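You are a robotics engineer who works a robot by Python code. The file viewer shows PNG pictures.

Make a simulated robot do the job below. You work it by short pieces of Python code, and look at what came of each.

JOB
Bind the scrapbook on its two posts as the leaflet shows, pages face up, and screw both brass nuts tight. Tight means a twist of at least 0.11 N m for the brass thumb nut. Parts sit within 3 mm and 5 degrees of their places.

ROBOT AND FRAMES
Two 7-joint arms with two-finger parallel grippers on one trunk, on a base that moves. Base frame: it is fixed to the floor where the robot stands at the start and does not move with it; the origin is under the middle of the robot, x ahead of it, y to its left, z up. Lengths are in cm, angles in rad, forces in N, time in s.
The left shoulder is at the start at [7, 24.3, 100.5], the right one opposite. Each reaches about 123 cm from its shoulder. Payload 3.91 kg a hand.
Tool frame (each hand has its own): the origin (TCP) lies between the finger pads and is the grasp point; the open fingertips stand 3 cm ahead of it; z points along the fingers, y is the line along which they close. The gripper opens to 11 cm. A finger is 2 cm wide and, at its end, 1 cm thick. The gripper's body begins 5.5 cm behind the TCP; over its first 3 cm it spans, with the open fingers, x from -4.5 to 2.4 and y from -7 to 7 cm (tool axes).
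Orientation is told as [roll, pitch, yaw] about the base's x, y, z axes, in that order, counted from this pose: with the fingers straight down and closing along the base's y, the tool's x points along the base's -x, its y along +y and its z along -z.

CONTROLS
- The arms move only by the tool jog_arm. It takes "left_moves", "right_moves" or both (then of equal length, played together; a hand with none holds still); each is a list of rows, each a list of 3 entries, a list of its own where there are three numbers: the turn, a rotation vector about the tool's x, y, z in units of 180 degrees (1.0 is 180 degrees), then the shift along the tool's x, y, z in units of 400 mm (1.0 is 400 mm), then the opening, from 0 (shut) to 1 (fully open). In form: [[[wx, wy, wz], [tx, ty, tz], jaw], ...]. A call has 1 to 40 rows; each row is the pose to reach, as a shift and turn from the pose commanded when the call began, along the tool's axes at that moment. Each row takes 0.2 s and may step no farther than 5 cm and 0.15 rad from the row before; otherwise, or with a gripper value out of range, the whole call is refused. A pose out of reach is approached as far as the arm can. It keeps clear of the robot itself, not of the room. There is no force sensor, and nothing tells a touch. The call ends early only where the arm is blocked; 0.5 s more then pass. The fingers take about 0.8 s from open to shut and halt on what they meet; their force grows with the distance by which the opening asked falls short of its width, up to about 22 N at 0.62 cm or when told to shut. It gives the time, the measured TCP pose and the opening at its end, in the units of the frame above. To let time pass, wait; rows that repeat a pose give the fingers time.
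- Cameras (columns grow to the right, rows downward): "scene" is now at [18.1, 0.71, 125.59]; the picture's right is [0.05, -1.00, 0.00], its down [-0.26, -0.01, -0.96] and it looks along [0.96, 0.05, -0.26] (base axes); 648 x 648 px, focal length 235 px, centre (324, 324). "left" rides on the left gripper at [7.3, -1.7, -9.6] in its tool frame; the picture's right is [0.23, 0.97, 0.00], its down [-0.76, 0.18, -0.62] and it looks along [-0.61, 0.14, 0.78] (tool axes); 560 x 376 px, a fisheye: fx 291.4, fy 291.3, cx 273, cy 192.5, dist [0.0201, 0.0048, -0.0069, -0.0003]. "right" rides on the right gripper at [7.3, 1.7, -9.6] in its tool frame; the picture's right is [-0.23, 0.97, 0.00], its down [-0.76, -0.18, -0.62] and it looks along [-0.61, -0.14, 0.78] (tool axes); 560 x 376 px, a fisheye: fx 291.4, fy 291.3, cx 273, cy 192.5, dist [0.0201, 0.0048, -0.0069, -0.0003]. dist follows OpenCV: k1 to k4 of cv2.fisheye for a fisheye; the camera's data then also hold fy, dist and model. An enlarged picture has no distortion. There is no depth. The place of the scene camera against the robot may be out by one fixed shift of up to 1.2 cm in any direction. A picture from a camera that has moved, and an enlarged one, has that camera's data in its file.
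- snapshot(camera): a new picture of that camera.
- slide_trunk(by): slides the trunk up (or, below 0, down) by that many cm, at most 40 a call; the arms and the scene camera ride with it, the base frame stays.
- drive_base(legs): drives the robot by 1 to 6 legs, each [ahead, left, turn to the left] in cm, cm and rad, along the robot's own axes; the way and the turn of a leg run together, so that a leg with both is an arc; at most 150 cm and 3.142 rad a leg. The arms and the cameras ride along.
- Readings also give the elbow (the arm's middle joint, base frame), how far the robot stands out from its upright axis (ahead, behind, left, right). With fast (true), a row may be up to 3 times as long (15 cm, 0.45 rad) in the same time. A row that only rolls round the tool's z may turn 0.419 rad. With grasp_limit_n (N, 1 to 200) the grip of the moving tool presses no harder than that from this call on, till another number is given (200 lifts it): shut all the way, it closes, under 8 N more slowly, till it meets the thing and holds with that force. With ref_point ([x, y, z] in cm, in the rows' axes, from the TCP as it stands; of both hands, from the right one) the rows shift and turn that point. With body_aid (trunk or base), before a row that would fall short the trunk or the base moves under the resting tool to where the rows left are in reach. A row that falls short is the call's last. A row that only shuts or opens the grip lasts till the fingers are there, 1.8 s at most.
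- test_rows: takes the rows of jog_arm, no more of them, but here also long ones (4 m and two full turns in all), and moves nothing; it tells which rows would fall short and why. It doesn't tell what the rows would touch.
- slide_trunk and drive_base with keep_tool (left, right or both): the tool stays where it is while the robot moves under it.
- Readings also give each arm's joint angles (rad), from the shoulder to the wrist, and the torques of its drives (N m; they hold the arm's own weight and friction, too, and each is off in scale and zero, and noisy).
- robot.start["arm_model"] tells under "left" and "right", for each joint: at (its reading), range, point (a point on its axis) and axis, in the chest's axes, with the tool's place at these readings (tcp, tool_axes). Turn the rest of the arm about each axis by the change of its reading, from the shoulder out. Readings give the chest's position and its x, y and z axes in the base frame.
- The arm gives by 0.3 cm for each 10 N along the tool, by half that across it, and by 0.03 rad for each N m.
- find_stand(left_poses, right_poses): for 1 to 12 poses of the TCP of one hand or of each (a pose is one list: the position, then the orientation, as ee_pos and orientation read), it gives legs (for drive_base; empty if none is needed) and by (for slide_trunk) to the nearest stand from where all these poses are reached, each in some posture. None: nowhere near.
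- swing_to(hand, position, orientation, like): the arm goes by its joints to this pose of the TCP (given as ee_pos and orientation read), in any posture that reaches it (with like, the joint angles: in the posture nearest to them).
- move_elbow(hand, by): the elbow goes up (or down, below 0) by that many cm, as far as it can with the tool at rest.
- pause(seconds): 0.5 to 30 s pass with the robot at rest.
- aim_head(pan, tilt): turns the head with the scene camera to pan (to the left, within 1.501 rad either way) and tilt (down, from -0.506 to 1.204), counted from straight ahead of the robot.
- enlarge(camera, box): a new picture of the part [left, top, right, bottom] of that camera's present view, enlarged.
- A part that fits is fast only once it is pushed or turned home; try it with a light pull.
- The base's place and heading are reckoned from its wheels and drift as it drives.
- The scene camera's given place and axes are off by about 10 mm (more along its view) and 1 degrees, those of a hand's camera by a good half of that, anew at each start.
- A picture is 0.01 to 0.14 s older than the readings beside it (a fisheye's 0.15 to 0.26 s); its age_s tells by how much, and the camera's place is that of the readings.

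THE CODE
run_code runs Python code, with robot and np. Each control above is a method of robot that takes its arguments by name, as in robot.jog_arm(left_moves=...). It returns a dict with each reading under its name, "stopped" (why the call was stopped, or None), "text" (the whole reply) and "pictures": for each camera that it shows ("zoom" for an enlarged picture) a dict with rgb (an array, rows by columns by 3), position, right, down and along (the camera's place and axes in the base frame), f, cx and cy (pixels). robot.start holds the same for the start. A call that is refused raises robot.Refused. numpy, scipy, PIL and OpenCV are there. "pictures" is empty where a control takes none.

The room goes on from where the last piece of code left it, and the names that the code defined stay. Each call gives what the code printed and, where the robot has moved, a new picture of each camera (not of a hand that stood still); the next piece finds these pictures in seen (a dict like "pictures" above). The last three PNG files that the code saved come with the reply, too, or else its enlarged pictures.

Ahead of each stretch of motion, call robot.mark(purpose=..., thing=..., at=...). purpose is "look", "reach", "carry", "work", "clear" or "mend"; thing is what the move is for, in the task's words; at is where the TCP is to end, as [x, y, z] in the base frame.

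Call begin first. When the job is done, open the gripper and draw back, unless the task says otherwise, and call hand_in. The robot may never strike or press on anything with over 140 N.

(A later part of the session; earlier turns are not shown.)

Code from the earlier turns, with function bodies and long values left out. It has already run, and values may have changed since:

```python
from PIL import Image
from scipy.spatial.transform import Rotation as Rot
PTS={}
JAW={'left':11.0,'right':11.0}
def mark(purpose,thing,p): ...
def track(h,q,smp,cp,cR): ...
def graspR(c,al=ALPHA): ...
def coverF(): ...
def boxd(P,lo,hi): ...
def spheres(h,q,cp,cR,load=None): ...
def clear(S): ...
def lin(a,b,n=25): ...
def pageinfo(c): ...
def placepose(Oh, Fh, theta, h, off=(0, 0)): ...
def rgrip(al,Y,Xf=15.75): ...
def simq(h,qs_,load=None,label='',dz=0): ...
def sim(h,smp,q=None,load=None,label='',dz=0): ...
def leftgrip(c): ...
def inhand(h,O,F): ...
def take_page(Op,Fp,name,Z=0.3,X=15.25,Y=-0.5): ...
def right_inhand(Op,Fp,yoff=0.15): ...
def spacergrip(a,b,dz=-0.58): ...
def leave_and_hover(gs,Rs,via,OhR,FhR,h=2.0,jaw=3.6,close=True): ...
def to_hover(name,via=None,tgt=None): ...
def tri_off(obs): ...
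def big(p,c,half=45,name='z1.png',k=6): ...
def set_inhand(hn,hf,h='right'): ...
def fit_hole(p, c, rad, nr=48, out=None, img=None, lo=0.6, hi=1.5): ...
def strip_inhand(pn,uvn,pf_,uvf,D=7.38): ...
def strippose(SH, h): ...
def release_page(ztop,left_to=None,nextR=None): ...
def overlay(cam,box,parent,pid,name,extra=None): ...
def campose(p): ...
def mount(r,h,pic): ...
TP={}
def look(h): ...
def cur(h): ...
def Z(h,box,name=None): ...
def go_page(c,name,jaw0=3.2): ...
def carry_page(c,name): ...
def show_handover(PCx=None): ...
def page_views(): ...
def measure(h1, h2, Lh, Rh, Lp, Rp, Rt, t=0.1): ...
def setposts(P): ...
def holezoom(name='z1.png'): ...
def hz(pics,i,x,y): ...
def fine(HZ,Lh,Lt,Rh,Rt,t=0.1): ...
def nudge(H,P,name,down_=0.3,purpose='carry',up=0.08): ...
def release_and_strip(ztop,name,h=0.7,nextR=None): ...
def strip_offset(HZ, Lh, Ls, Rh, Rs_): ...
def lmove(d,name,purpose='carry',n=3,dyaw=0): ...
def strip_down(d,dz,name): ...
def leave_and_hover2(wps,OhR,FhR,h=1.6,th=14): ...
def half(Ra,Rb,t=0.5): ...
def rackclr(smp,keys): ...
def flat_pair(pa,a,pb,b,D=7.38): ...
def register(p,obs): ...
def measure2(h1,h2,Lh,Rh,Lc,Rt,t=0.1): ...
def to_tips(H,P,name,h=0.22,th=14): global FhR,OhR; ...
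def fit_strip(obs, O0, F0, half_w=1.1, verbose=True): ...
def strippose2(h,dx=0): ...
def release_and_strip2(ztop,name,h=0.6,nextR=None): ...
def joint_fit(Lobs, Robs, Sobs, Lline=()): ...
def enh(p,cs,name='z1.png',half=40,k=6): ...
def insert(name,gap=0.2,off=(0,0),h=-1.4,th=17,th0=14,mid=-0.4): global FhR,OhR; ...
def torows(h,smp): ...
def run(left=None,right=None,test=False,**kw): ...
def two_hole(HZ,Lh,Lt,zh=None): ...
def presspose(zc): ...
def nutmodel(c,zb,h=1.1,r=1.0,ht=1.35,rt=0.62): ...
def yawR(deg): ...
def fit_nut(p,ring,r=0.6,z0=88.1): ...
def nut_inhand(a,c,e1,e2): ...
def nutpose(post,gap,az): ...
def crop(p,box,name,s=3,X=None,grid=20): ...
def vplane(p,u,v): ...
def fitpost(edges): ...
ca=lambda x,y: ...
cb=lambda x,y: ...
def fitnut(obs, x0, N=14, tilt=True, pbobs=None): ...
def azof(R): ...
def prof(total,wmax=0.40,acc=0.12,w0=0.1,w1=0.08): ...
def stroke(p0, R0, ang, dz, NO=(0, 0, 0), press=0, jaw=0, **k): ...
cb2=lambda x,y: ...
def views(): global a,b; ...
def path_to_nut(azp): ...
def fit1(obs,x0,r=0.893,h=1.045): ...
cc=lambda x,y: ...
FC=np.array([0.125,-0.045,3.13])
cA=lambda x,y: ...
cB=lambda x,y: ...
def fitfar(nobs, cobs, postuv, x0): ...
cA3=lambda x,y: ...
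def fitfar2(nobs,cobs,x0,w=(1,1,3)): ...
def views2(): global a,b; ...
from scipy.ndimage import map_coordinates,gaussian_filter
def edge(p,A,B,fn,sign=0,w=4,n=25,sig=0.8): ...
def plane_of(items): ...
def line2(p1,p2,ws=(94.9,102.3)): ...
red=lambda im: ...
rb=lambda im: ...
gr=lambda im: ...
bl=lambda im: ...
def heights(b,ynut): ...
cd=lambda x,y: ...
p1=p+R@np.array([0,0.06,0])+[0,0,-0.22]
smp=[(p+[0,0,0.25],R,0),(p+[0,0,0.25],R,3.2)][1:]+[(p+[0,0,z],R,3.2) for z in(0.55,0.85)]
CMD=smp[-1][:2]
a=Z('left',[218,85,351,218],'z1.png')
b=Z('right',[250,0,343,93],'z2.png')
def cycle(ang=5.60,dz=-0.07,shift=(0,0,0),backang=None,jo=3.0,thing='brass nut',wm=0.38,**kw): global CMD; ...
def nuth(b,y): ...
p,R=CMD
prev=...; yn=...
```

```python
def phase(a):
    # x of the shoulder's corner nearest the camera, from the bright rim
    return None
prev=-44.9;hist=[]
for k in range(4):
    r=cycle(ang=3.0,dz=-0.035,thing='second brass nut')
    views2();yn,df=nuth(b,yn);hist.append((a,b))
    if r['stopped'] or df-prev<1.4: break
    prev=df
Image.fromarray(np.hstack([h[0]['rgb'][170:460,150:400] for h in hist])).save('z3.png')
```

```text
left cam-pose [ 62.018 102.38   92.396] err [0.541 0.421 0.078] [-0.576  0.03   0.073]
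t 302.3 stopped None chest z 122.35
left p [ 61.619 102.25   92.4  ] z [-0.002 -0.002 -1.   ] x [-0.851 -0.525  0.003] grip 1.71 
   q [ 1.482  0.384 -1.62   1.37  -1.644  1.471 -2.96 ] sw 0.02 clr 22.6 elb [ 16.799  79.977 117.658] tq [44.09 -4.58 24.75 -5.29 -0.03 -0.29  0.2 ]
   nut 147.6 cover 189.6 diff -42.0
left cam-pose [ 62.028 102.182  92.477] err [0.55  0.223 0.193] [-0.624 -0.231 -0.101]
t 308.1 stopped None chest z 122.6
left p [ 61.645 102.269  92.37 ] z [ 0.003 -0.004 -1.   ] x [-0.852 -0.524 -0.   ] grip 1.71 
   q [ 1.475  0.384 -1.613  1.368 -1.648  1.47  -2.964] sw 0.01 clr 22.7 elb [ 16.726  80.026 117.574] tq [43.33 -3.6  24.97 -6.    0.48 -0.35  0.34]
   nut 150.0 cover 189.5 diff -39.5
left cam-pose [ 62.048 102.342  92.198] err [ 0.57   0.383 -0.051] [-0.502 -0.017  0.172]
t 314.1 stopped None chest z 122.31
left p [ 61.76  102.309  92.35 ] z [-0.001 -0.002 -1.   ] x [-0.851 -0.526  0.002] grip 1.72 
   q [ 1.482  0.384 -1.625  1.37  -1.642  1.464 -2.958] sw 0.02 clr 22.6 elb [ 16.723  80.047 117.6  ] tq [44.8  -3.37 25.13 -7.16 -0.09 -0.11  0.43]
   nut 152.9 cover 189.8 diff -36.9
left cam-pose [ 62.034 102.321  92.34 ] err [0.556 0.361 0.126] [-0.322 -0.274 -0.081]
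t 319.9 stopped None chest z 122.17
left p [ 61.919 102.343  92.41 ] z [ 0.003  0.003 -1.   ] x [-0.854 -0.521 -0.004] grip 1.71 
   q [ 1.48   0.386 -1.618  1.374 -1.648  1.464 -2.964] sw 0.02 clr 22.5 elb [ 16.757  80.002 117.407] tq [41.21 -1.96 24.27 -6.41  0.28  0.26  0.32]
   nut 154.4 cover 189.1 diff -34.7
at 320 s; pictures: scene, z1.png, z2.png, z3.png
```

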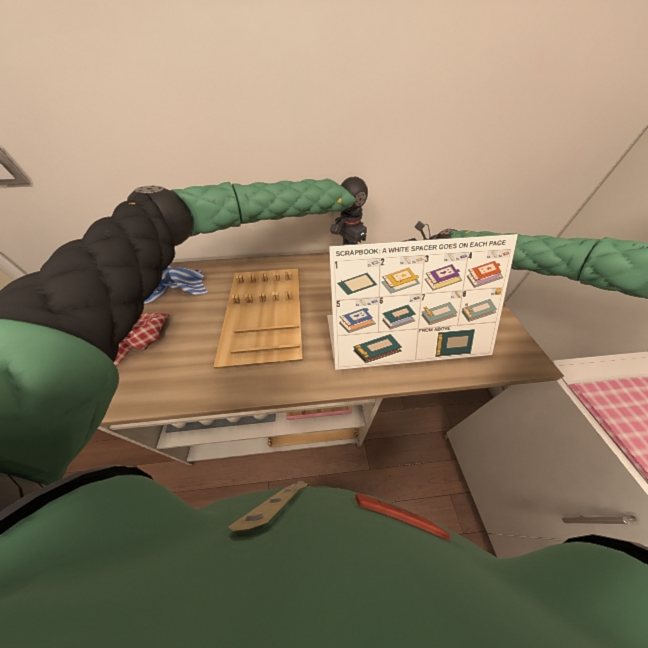

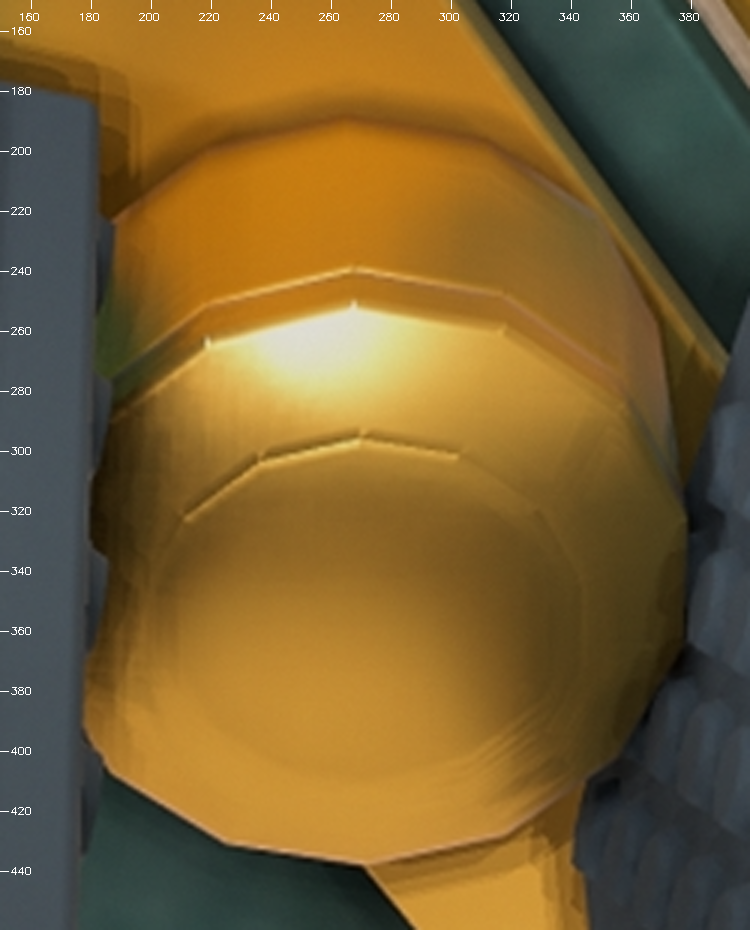

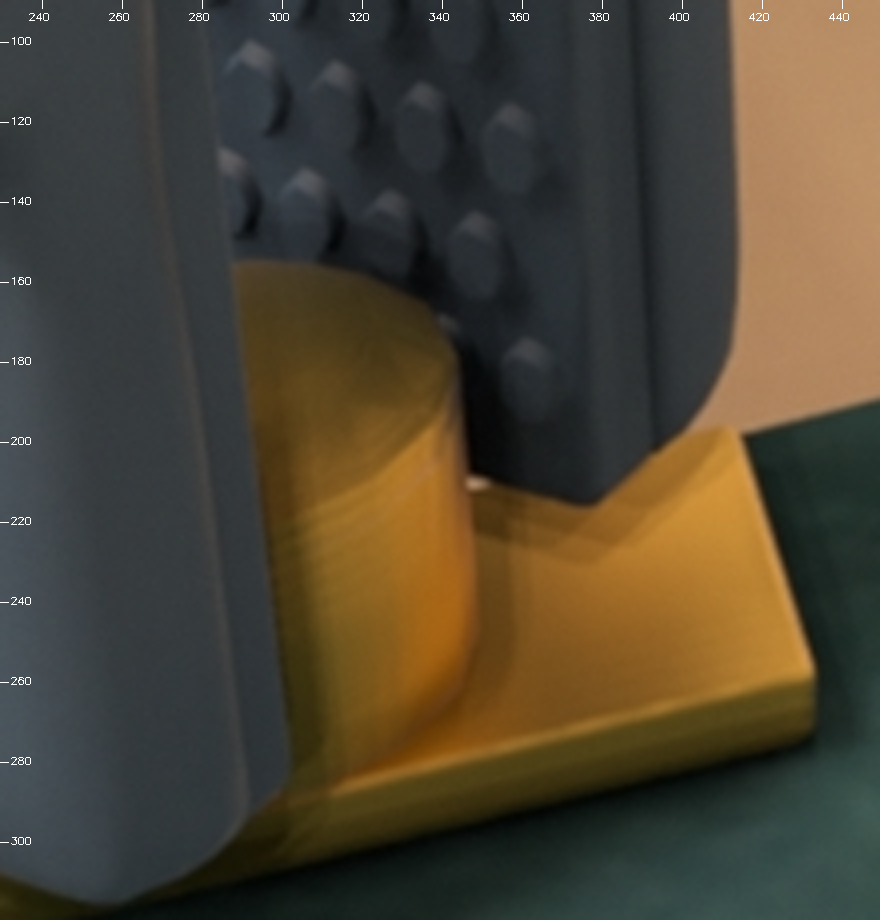

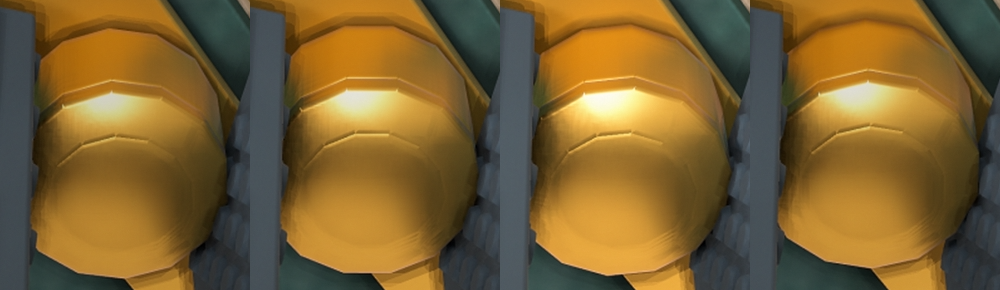

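```python
a_prev=a;r=cycle(ang=2.0,dz=0.0,shift=[0,0,-0.03],thing='second brass nut',wm=0.24)
views2();yn,df=nuth(b,yn);Image.fromarray(np.hstack([q['rgb'][170:460,150:400] for q in(a_prev,a)])).resize((1000,580)).save('z3.png')
```

```text
left cam-pose [ 61.979 102.413  92.345] err [0.501 0.454 0.161] [-0.498 -0.088  0.146]
t 324.9 stopped None chest z 122.19
left p [ 61.928 102.287  92.39 ] z [ 0.  0. -1.] x [-0.851 -0.525  0.   ] grip 1.71 
   q [ 1.478  0.384 -1.618  1.37  -1.646  1.47  -2.962] sw 0.01 clr 22.6 elb [ 16.818  80.012 117.303] tq [43.7  -4.74 24.26 -6.24  0.12 -0.2   0.44]
   nut 155.4 cover 190.3 diff -34.9
at 325 s; pictures: scene, z1.png, z2.png, z3.png
```

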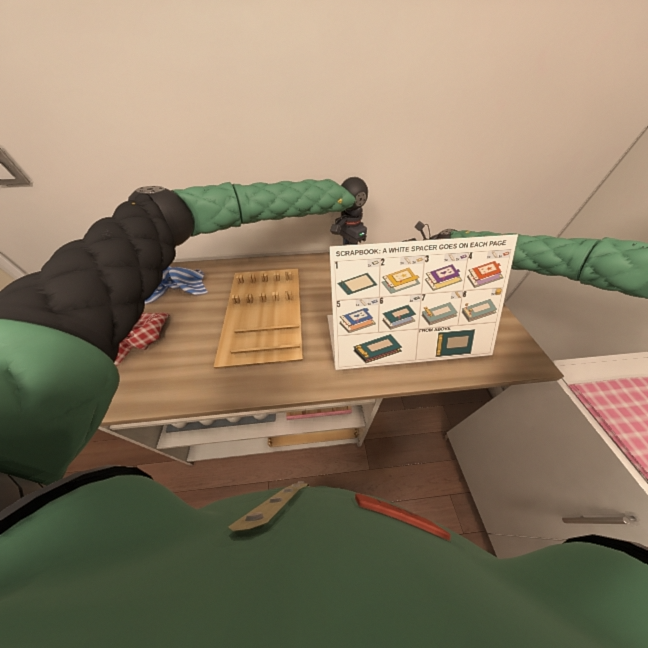

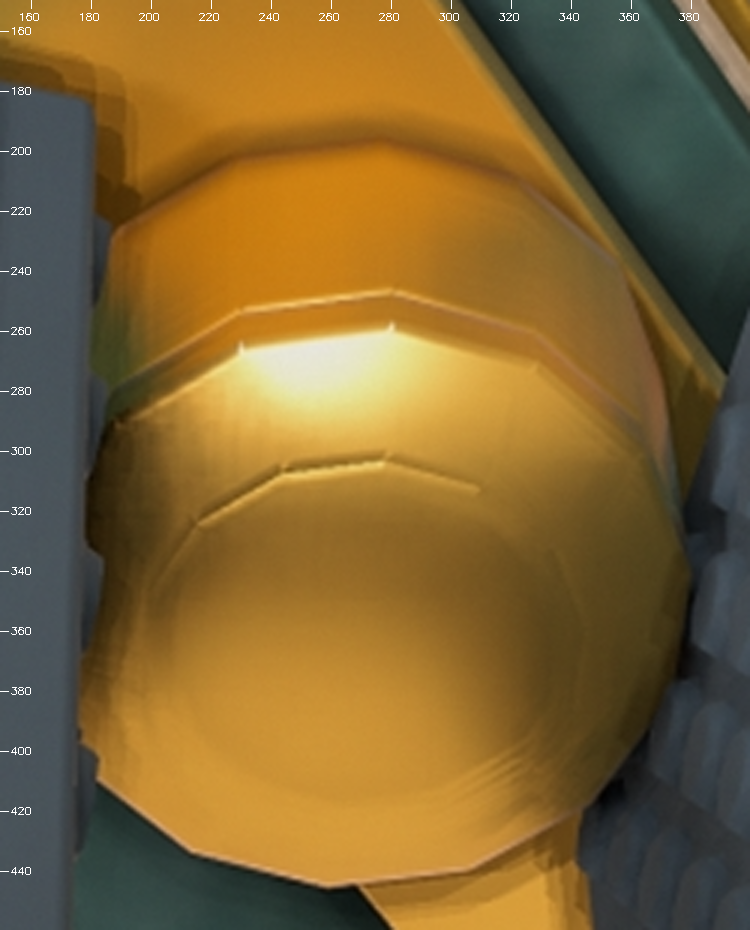

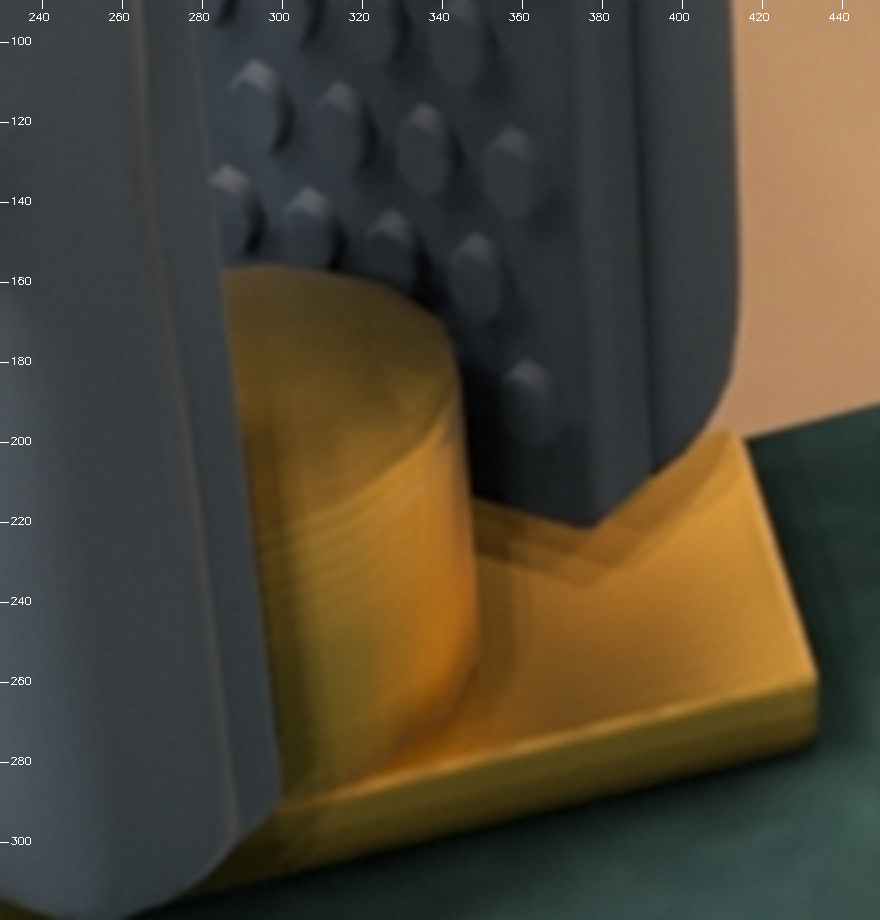

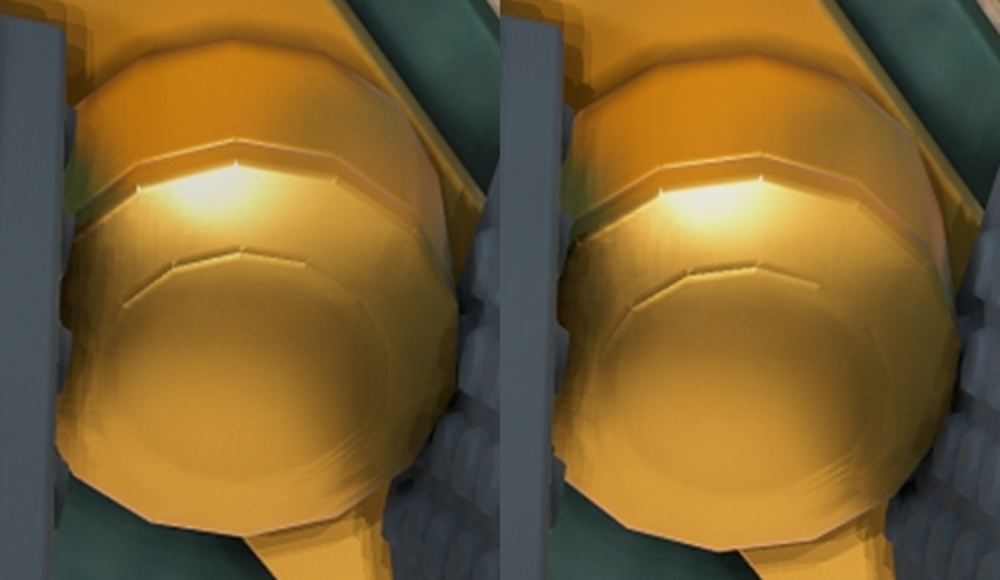

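```python
a_far=a;b_far=b
p,R=CMD;TP['left']=CMD;dv=-(PTS['poFt']-PTS['poNt'])*[1,1,0]
back=stroke(p,R,-5.60,0,jaw=3.2,wmax=0.36,acc=0.08,w0=0.06,w1=0.08);n=len(back);print(n)
sm=lambda t:np.clip(t,0,1)**2*(3-2*np.clip(t,0,1))
smp=[(p,R,3.2)]+[(p+dv*sm((i+1-2.5)/7)+[0,0,1.9*sm((i+1)/3.5)-1.85*sm((i+1-(n-6))/6)],s[1],3.2) for i,s in enumerate(back)]
for s_ in smp: print(np.round(s_[0]-p,2),round(azof(s_[1])),end='; ')
sim('left',smp)
```

```text
19
[0. 0. 0.] -148; [0.   0.   0.38] -143; [0.   0.   1.15] -133; [-0.02 -0.11  1.79] -119; [-0.12 -0.86  1.9 ] -100; [-0.3  -2.13  1.9 ] -80; [-0.52 -3.65  1.9 ] -60; [-0.73 -5.18  1.9 ] -40; [-0.91 -6.45  1.9 ] -20; [-1.02 -7.2   1.9 ] 0; [-1.03 -7.31  1.9 ] 20; [-1.03 -7.31  1.9 ] 40; [-1.03 -7.31  1.9 ] 60; [-1.03 -7.31  1.9 ] 80; [-1.03 -7.31  1.76] 100; [-1.03 -7.31  1.42] 120; [-1.03 -7.31  0.97] 140; [-1.03 -7.31  0.53] 155; [-1.03 -7.31  0.19] 166; [-1.03 -7.31  0.05] 172;  left 20 [leaf,wall,shelf,rack,table] [13.605  1.146 71.23   4.032  2.784]   sw -0.18 lim 0.03 q [ 1.321  0.447 -1.424  1.574 -1.801  1.607  2.753]
at 325 s; pictures: none, as the robot has not moved
```

```python
TP['left']=CMD;mark('reach','first brass nut',smp[-1][0]);run(left=smp);CMD=smp[-1][:2]
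a=Z('left',[238,105,331,198]);b=Z('right',[165,2,258,95]);bF=Z('right',[250,0,343,93],'z3.png')
crop(a,(150,150,400,460),'z1.png');crop(b,(190,200,400,430),'z2.png',4);b6=b;a6=a
```

```text
Traceback (most recent call last):
  File "code175", line 1, in <module>
    TP['left']=CMD;mark('reach','first brass nut',smp[-1][0]);run(left=smp);CMD=smp[-1][:2]
                                                              ~~~^^^^^^^^^^
  File "code101", line 14, in run
    PEND.clear();r=_run(left,right,test,**kw)
                   ~~~~^^^^^^^^^^^^^^^^^^^^^^
  File "code53", line 19, in run
    r=robot.jog_arm(**a,**kw);STATE['r']=r
Refused: row 3 steps farther than a row can; nothing moved
at 325 s; pictures: scene
```

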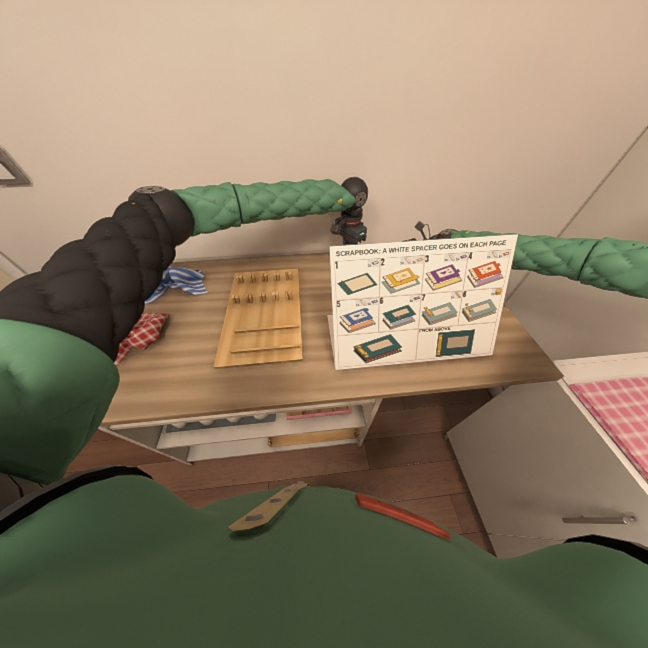

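```python
p,R=CMD;TP['left']=CMD;n=11;ang=np.minimum(0.145,0.06+0.045*np.arange(n)).cumsum()
smp=[(p,R,3.2)]+[(p+dv*sm((i+1-2)/6.5)+[0,0,1.9*sm((i+1)/3.2)-1.85*sm((i+1-7.3)/3.7)],R@Rot.from_rotvec([0,0,-ang[i]]).as_matrix(),3.2) for i in range(n)]
smp+=stroke(smp[-1][0],smp[-1][1],-(5.60-ang[-1]),0,jaw=3.2,wmax=0.40,acc=0.12,w0=0.15,w1=0.1)
for s_ in smp: print(np.round(s_[0]-p,2),round(azof(s_[1])),end='; ')
sim('left',smp)
mark('reach','first brass nut',smp[-1][0]);run(left=smp);CMD=smp[-1][:2]
a=Z('left',[238,105,331,198]);b=Z('right',[165,2,258,95]);bF=Z('right',[250,0,343,93],'z3.png')
crop(a,(150,150,400,460),'z1.png');crop(b,(190,200,400,430),'z2.png',4);b6=b;a6=a
```

```text
[0. 0. 0.] -148; [0.   0.   0.44] -145; [0.  0.  1.3] -139; [-0.07 -0.47  1.88] -131; [-0.23 -1.65  1.9 ] -122; [-0.46 -3.23  1.9 ] -114; [-0.69 -4.9   1.9 ] -106; [-0.89 -6.32  1.9 ] -97; [-1.01 -7.19  1.73] -89; [-1.03 -7.31  1.09] -81; [-1.03 -7.31  0.38] -72; [-1.03 -7.31  0.05] -64; [-1.03 -7.31  0.05] -52; [-1.03 -7.31  0.05] -34; [-1.03 -7.31  0.05] -11; [-1.03 -7.31  0.05] 12; [-1.03 -7.31  0.05] 35; [-1.03 -7.31  0.05] 57; [-1.03 -7.31  0.05] 80; [-1.03 -7.31  0.05] 103; [-1.03 -7.31  0.05] 126; [-1.03 -7.31  0.05] 148; [-1.03 -7.31  0.05] 163; [-1.03 -7.31  0.05] 172;  left 24 [leaf,wall,shelf,rack,table] [13.399  1.146 71.514  3.067  2.784]   sw -0.21 lim 0.03 q [ 1.296  0.443 -1.389  1.574 -1.825  1.631  2.747]
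left cam-pose [61.03  94.941 92.393] err [0.582 0.29  0.159] [-0.554 -0.116  0.098]
t 330.4 stopped None chest z 122.35
left p [60.672 95.029 92.44 ] z [-0.    -0.003 -1.   ] x [-0.991  0.131  0.   ] grip 3.21 
   q [ 1.326  0.445 -1.419  1.58  -1.796  1.611  2.759] sw -0.18 clr 18.0 elb [ 13.033  78.393 110.774] tq [38.9  -2.85 25.25 -3.25  0.   -0.43  0.16]
at 330 s; pictures: scene, left, z3.png, z1.png, z2.png
```

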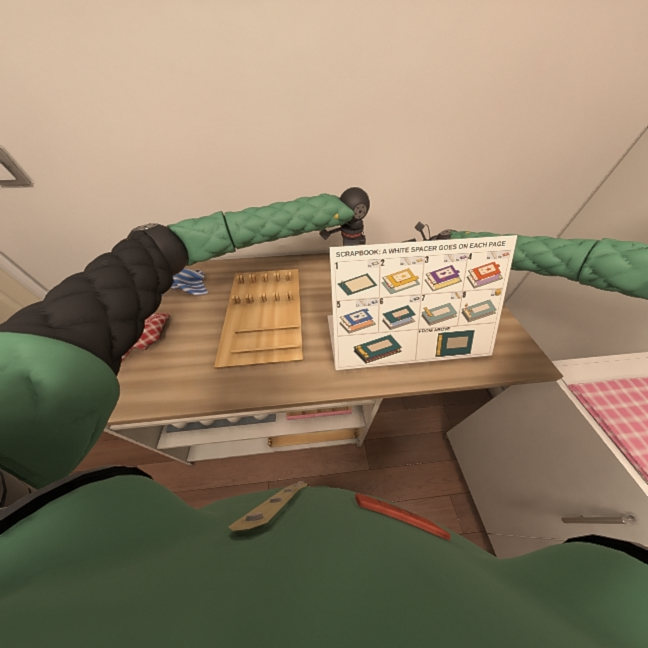

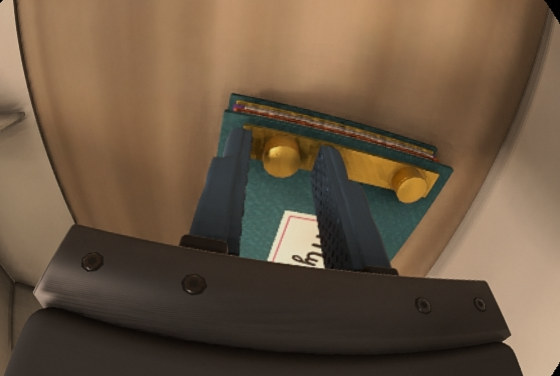

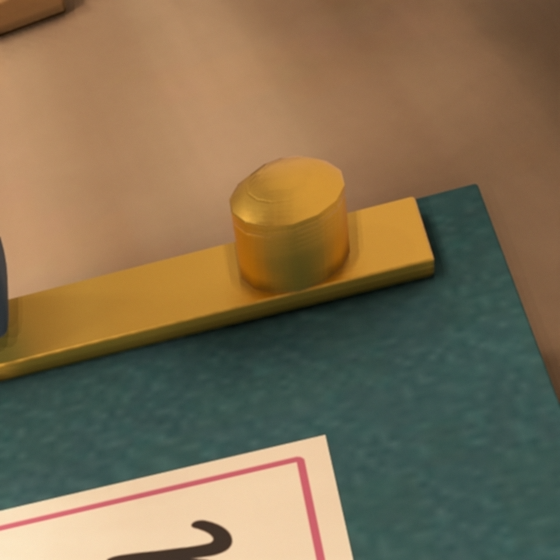

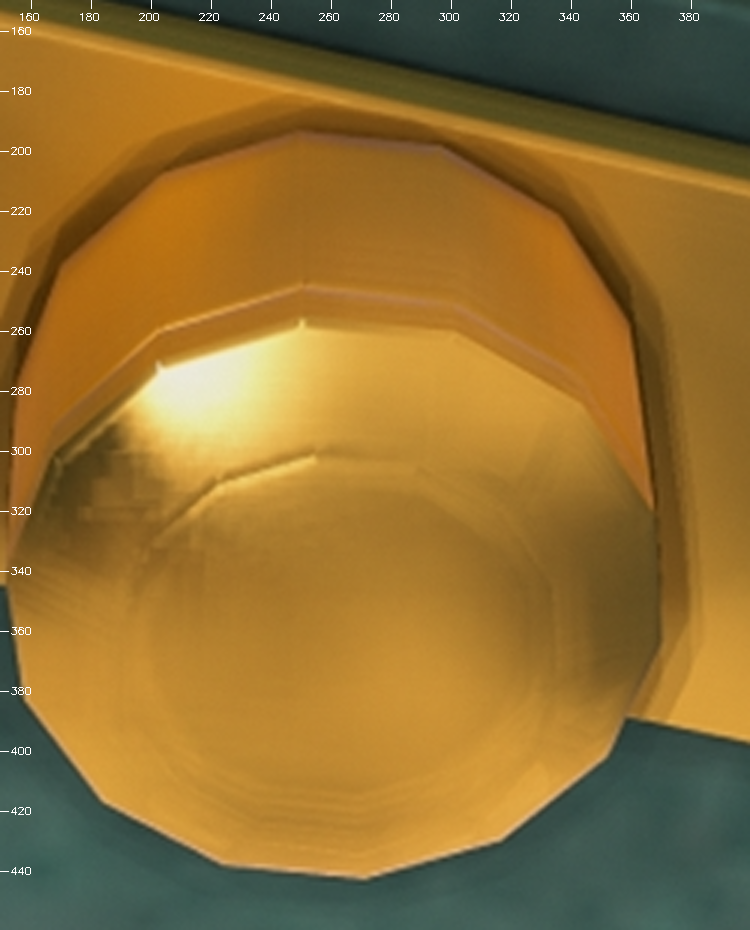

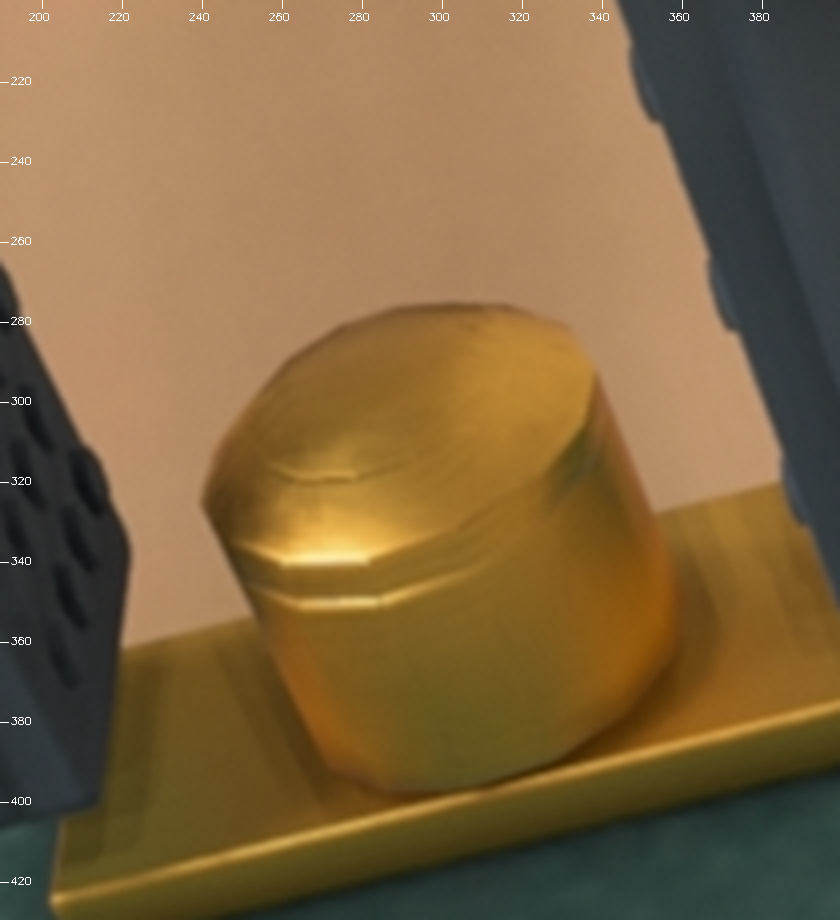

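```python
obs=[(a,0,*ca(*q)) for q in[(60,265),(160,175),(302,131),(442,146),(558,214),(630,325)]]+[(a,1,*ca(*q)) for q in[(58,463),(159,368),(303,324),(455,334),(660,640),(608,757),(502,838),(367,880),(222,863),(103,801),(24,697)]]
p,R=cur('left');xn,e=fit1(obs,p+R@FC);ih=R.T@(xn[:3]-p);print(e,ih)
d=(ih-FC)*[1,1,0];d=np.clip(d,-0.2,0.2)
p,R=CMD;TP['left']=CMD;p1=p+R@d
smp=[(p1,R,3.2),(p1,R,0)]+stroke(p1,R,5.60,-0.05,wmax=0.32,acc=0.07,w0=0.08,w1=0.06)
mark('work','first brass nut',smp[-1][0]);run(left=smp);CMD=smp[-1][:2]
views();b7=b;a7=a
```

```text
0.890332659519486 [ 0.114 -0.083  3.162]
left cam-pose [60.941 94.97  92.5  ] err [0.488 0.358 0.316] [-0.685 -0.11   0.189]
t 335.7 stopped None chest z 122.37
left p [60.675 94.965 92.41 ] z [-0.002 -0.005 -1.   ] x [-0.849 -0.529  0.004] grip 1.7 
   q [ 1.482  0.45  -1.637  1.581 -1.658  1.464 -2.812] sw 0.02 clr 18.2 elb [ 13.033  79.493 117.745] tq [42.09 -3.45 27.42 -6.21 -0.04 -0.97  0.18]
at 336 s; pictures: scene, left, z1.png, z2.png
```

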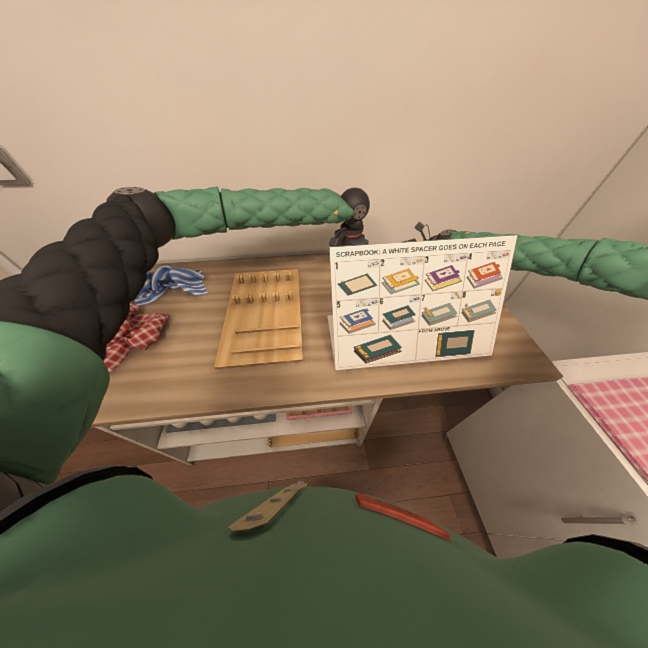

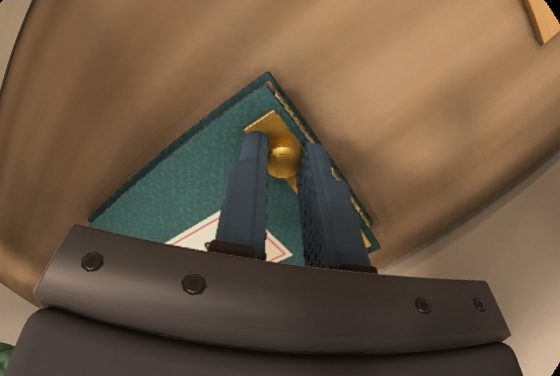

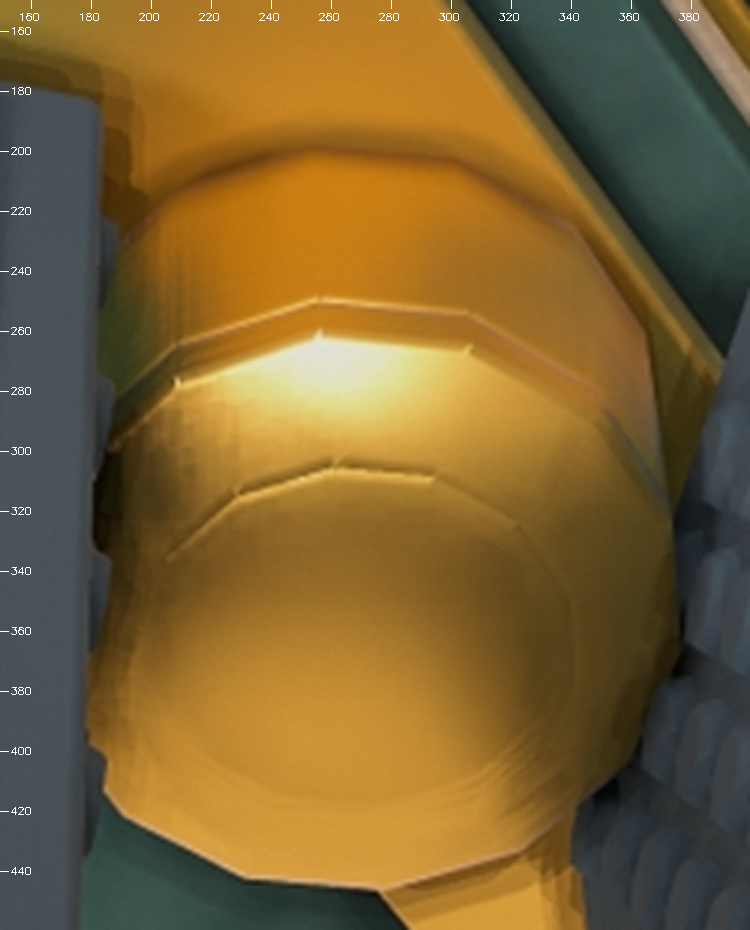

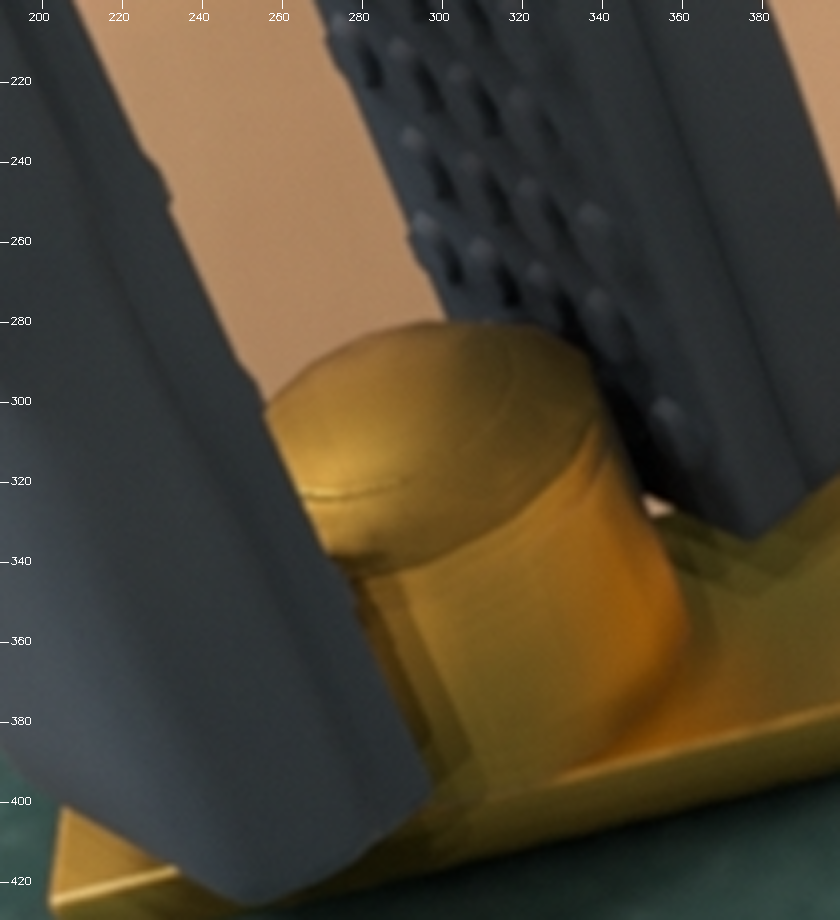

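```python
def nearh(b):
    im=gaussian_filter(b['rgb'].astype(float),0.8)
    def vert(x,y0,y1,ch,sg,sl=0):
        ys=np.arange(y0,y1,0.1);v=sum(map_coordinates(im[...,ch],[ys+sl*k,np.full_like(ys,x+k)],order=3) for k in range(-3,4));return ys[np.argmax(sg*np.gradient(v))]
    n=vert(285,268,300,2,-1,-0.2);e=vert(390,372,390,0,-1,-0.26);print('nut %.1f bar %.1f diff %.1f'%(n,e,n-e))
nearh(b6);nearh(b7)
r=cycle(ang=2.5,dz=0.0,shift=[0,0,0.0],thing='first brass nut',wm=0.24)
views();nearh(b);a8=a;b8=b;Image.fromarray(np.hstack([q['rgb'][170:460,150:400] for q in(a7,a)])).resize((1000,580)).save('z3.png')
```

```text
nut 277.4 bar 379.7 diff -102.3
nut 281.9 bar 380.7 diff -98.8
left cam-pose [60.885 95.011 92.345] err [0.431 0.399 0.161] [-0.644 -0.332  0.309]
t 341.5 stopped None chest z 122.32
left p [60.624 95.014 92.32 ] z [ 0.003 -0.004 -1.   ] x [-0.849 -0.528 -0.001] grip 1.7 
   q [ 1.489  0.454 -1.644  1.583 -1.651  1.456 -2.812] sw 0.03 clr 18.2 elb [ 13.002  79.371 118.032] tq [40.53 -5.58 24.16 -5.65  0.39 -0.98  0.07]
nut 282.1 bar 381.0 diff -98.9
at 342 s; pictures: scene, z1.png, z2.png, z3.png
```

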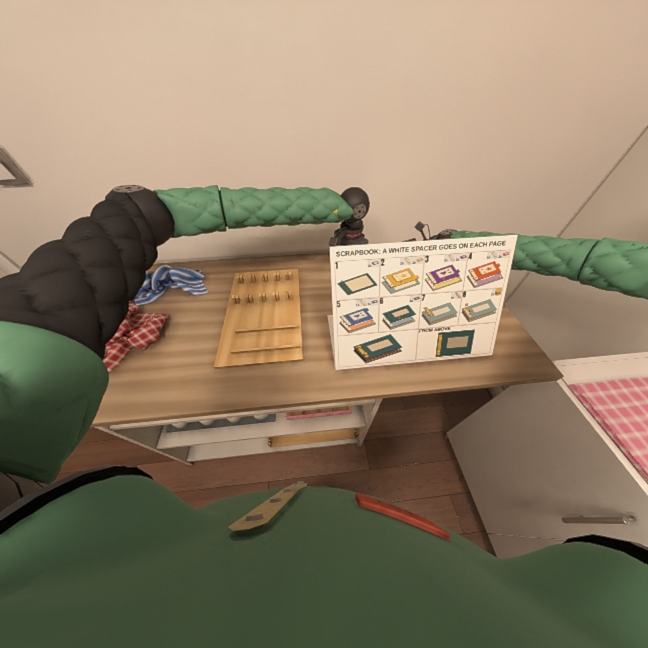

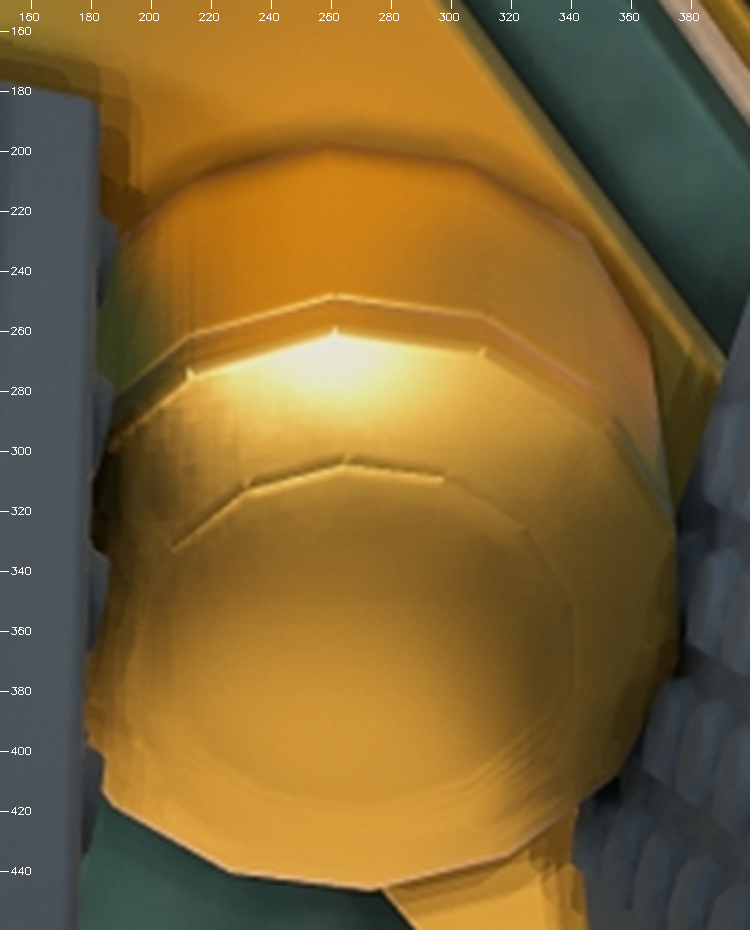

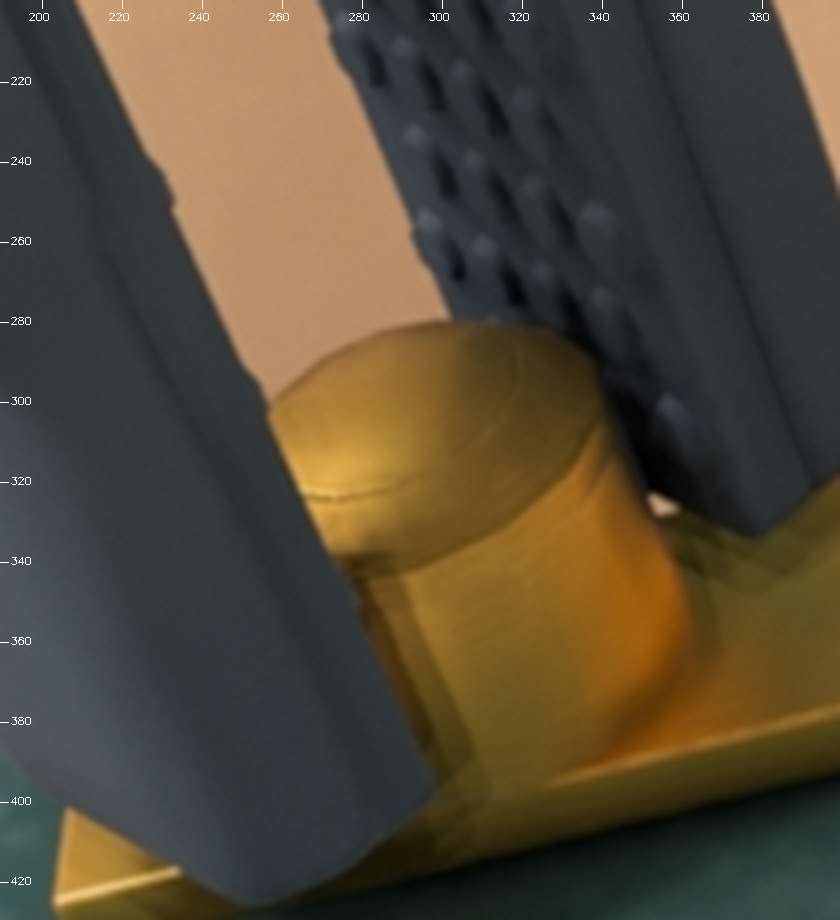

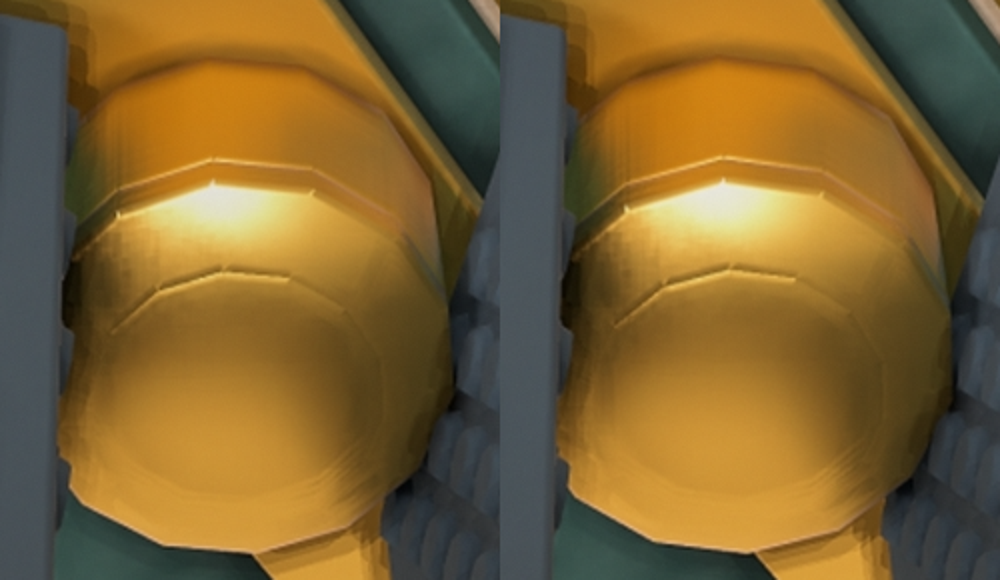

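```python
p,R=CMD;TP['left']=CMD;n=11;ang=np.minimum(0.145,0.06+0.045*np.arange(n)).cumsum();ang[-1]-=0.04
dv2=-dv+np.array([-0.005,0.04,0])
smp=[(p,R,3.2)]+[(p+dv2*sm((i+1-2)/6.5)+[0,0,1.9*sm((i+1)/3.2)-1.89*sm((i+1-7.3)/3.7)],R@Rot.from_rotvec([0,0,-ang[i]]).as_matrix(),3.2) for i in range(n)]
BK=ang[-1];sim('left',smp)
mark('reach','second brass nut',smp[-1][0]);run(left=smp);CMD=smp[-1][:2]
a=Z('left',[238,105,331,198]);crop(a,(150,150,400,460),'z1.png')
```

```text
left 12 [leaf,wall,shelf,rack,table] [13.791  2.544 71.768  8.13   2.784]   sw 0.00 lim 0.18 q [ 1.462  0.38  -1.611  1.352 -1.658  1.469 -1.545]
left cam-pose [ 61.749 102.45   92.423] err [0.27  0.489 0.23 ] [-0.457 -0.27   0.063]
t 344.5 stopped None chest z 122.33
left p [ 61.75  102.279  92.39 ] z [-0.002 -0.001 -1.   ] x [ 0.401 -0.916  0.   ] grip 3.18 
   q [ 1.466  0.384 -1.6    1.37  -1.658  1.48  -1.531] sw -0.00 clr 22.5 elb [ 16.756  79.97  116.899] tq [43.75 -4.9  23.57 -5.74  0.15 -0.45  0.26]
at 345 s; pictures: scene, left, z1.png
```

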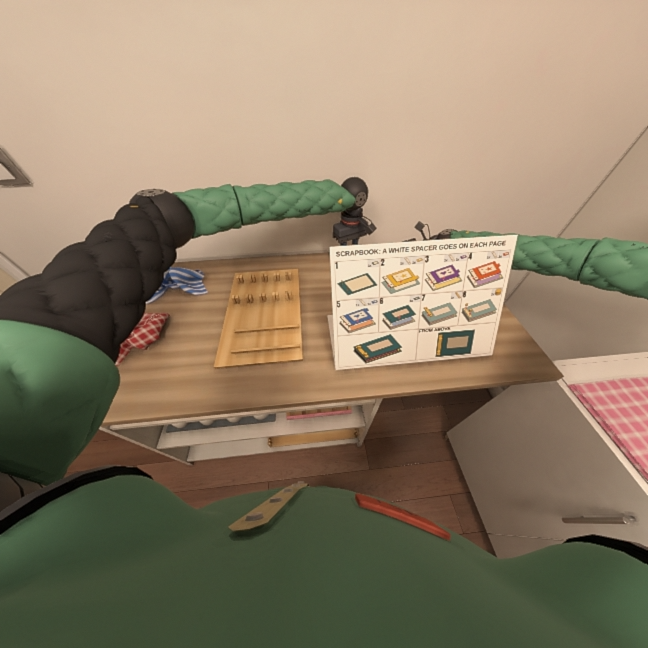

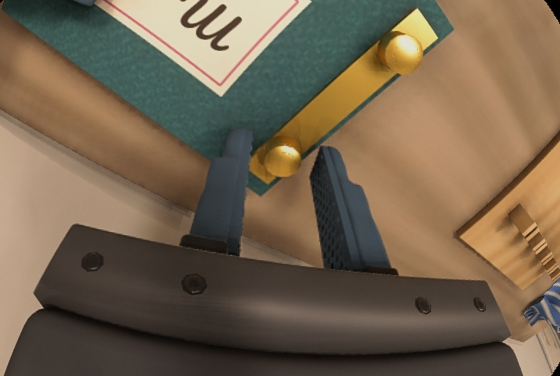

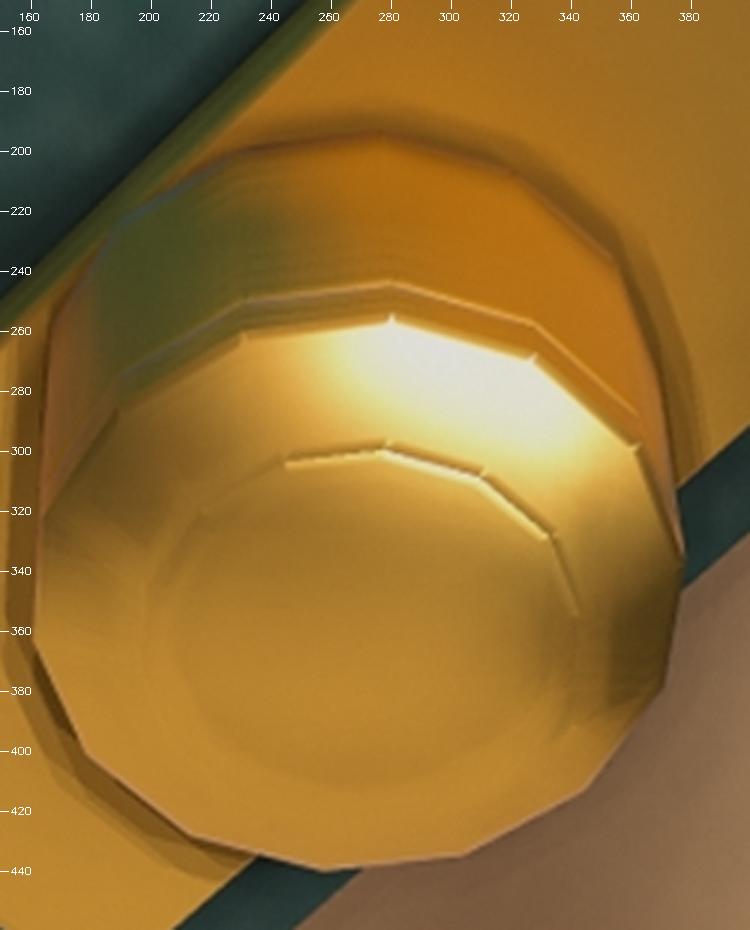

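```python
a9=a;p,R=CMD;TP['left']=CMD
smp=[(p,R,0)]+stroke(p,R,2.5*2*np.pi/14,0,wmax=0.2,acc=0.07,w0=0.06,w1=0.06)
mark('work','second brass nut',p);run(left=smp);CMD=smp[-1][:2]
views2();Image.fromarray(np.hstack([q['rgb'][170:460,150:400] for q in(a9,a)])).resize((1000,580)).save('z3.png');nuth(b,155)
```

```text
left cam-pose [ 61.936 102.436  92.245] err [0.457 0.476 0.051] [-0.656 -0.25   0.226]
t 347.0 stopped None chest z 122.33
left p [ 61.735 102.327  92.4  ] z [ 0.002 -0.005 -1.   ] x [-0.651 -0.759  0.002] grip 1.7 
   q [ 1.487  0.384 -1.632  1.368 -1.634  1.459 -2.651] sw 0.03 clr 22.7 elb [ 16.784  80.064 117.858] tq [43.39 -3.84 25.03 -6.28 -0.13 -0.15  0.47]
   nut 162.2 cover 190.7 diff -28.5
at 347 s; pictures: scene, left, z1.png, z2.png, z3.png
```

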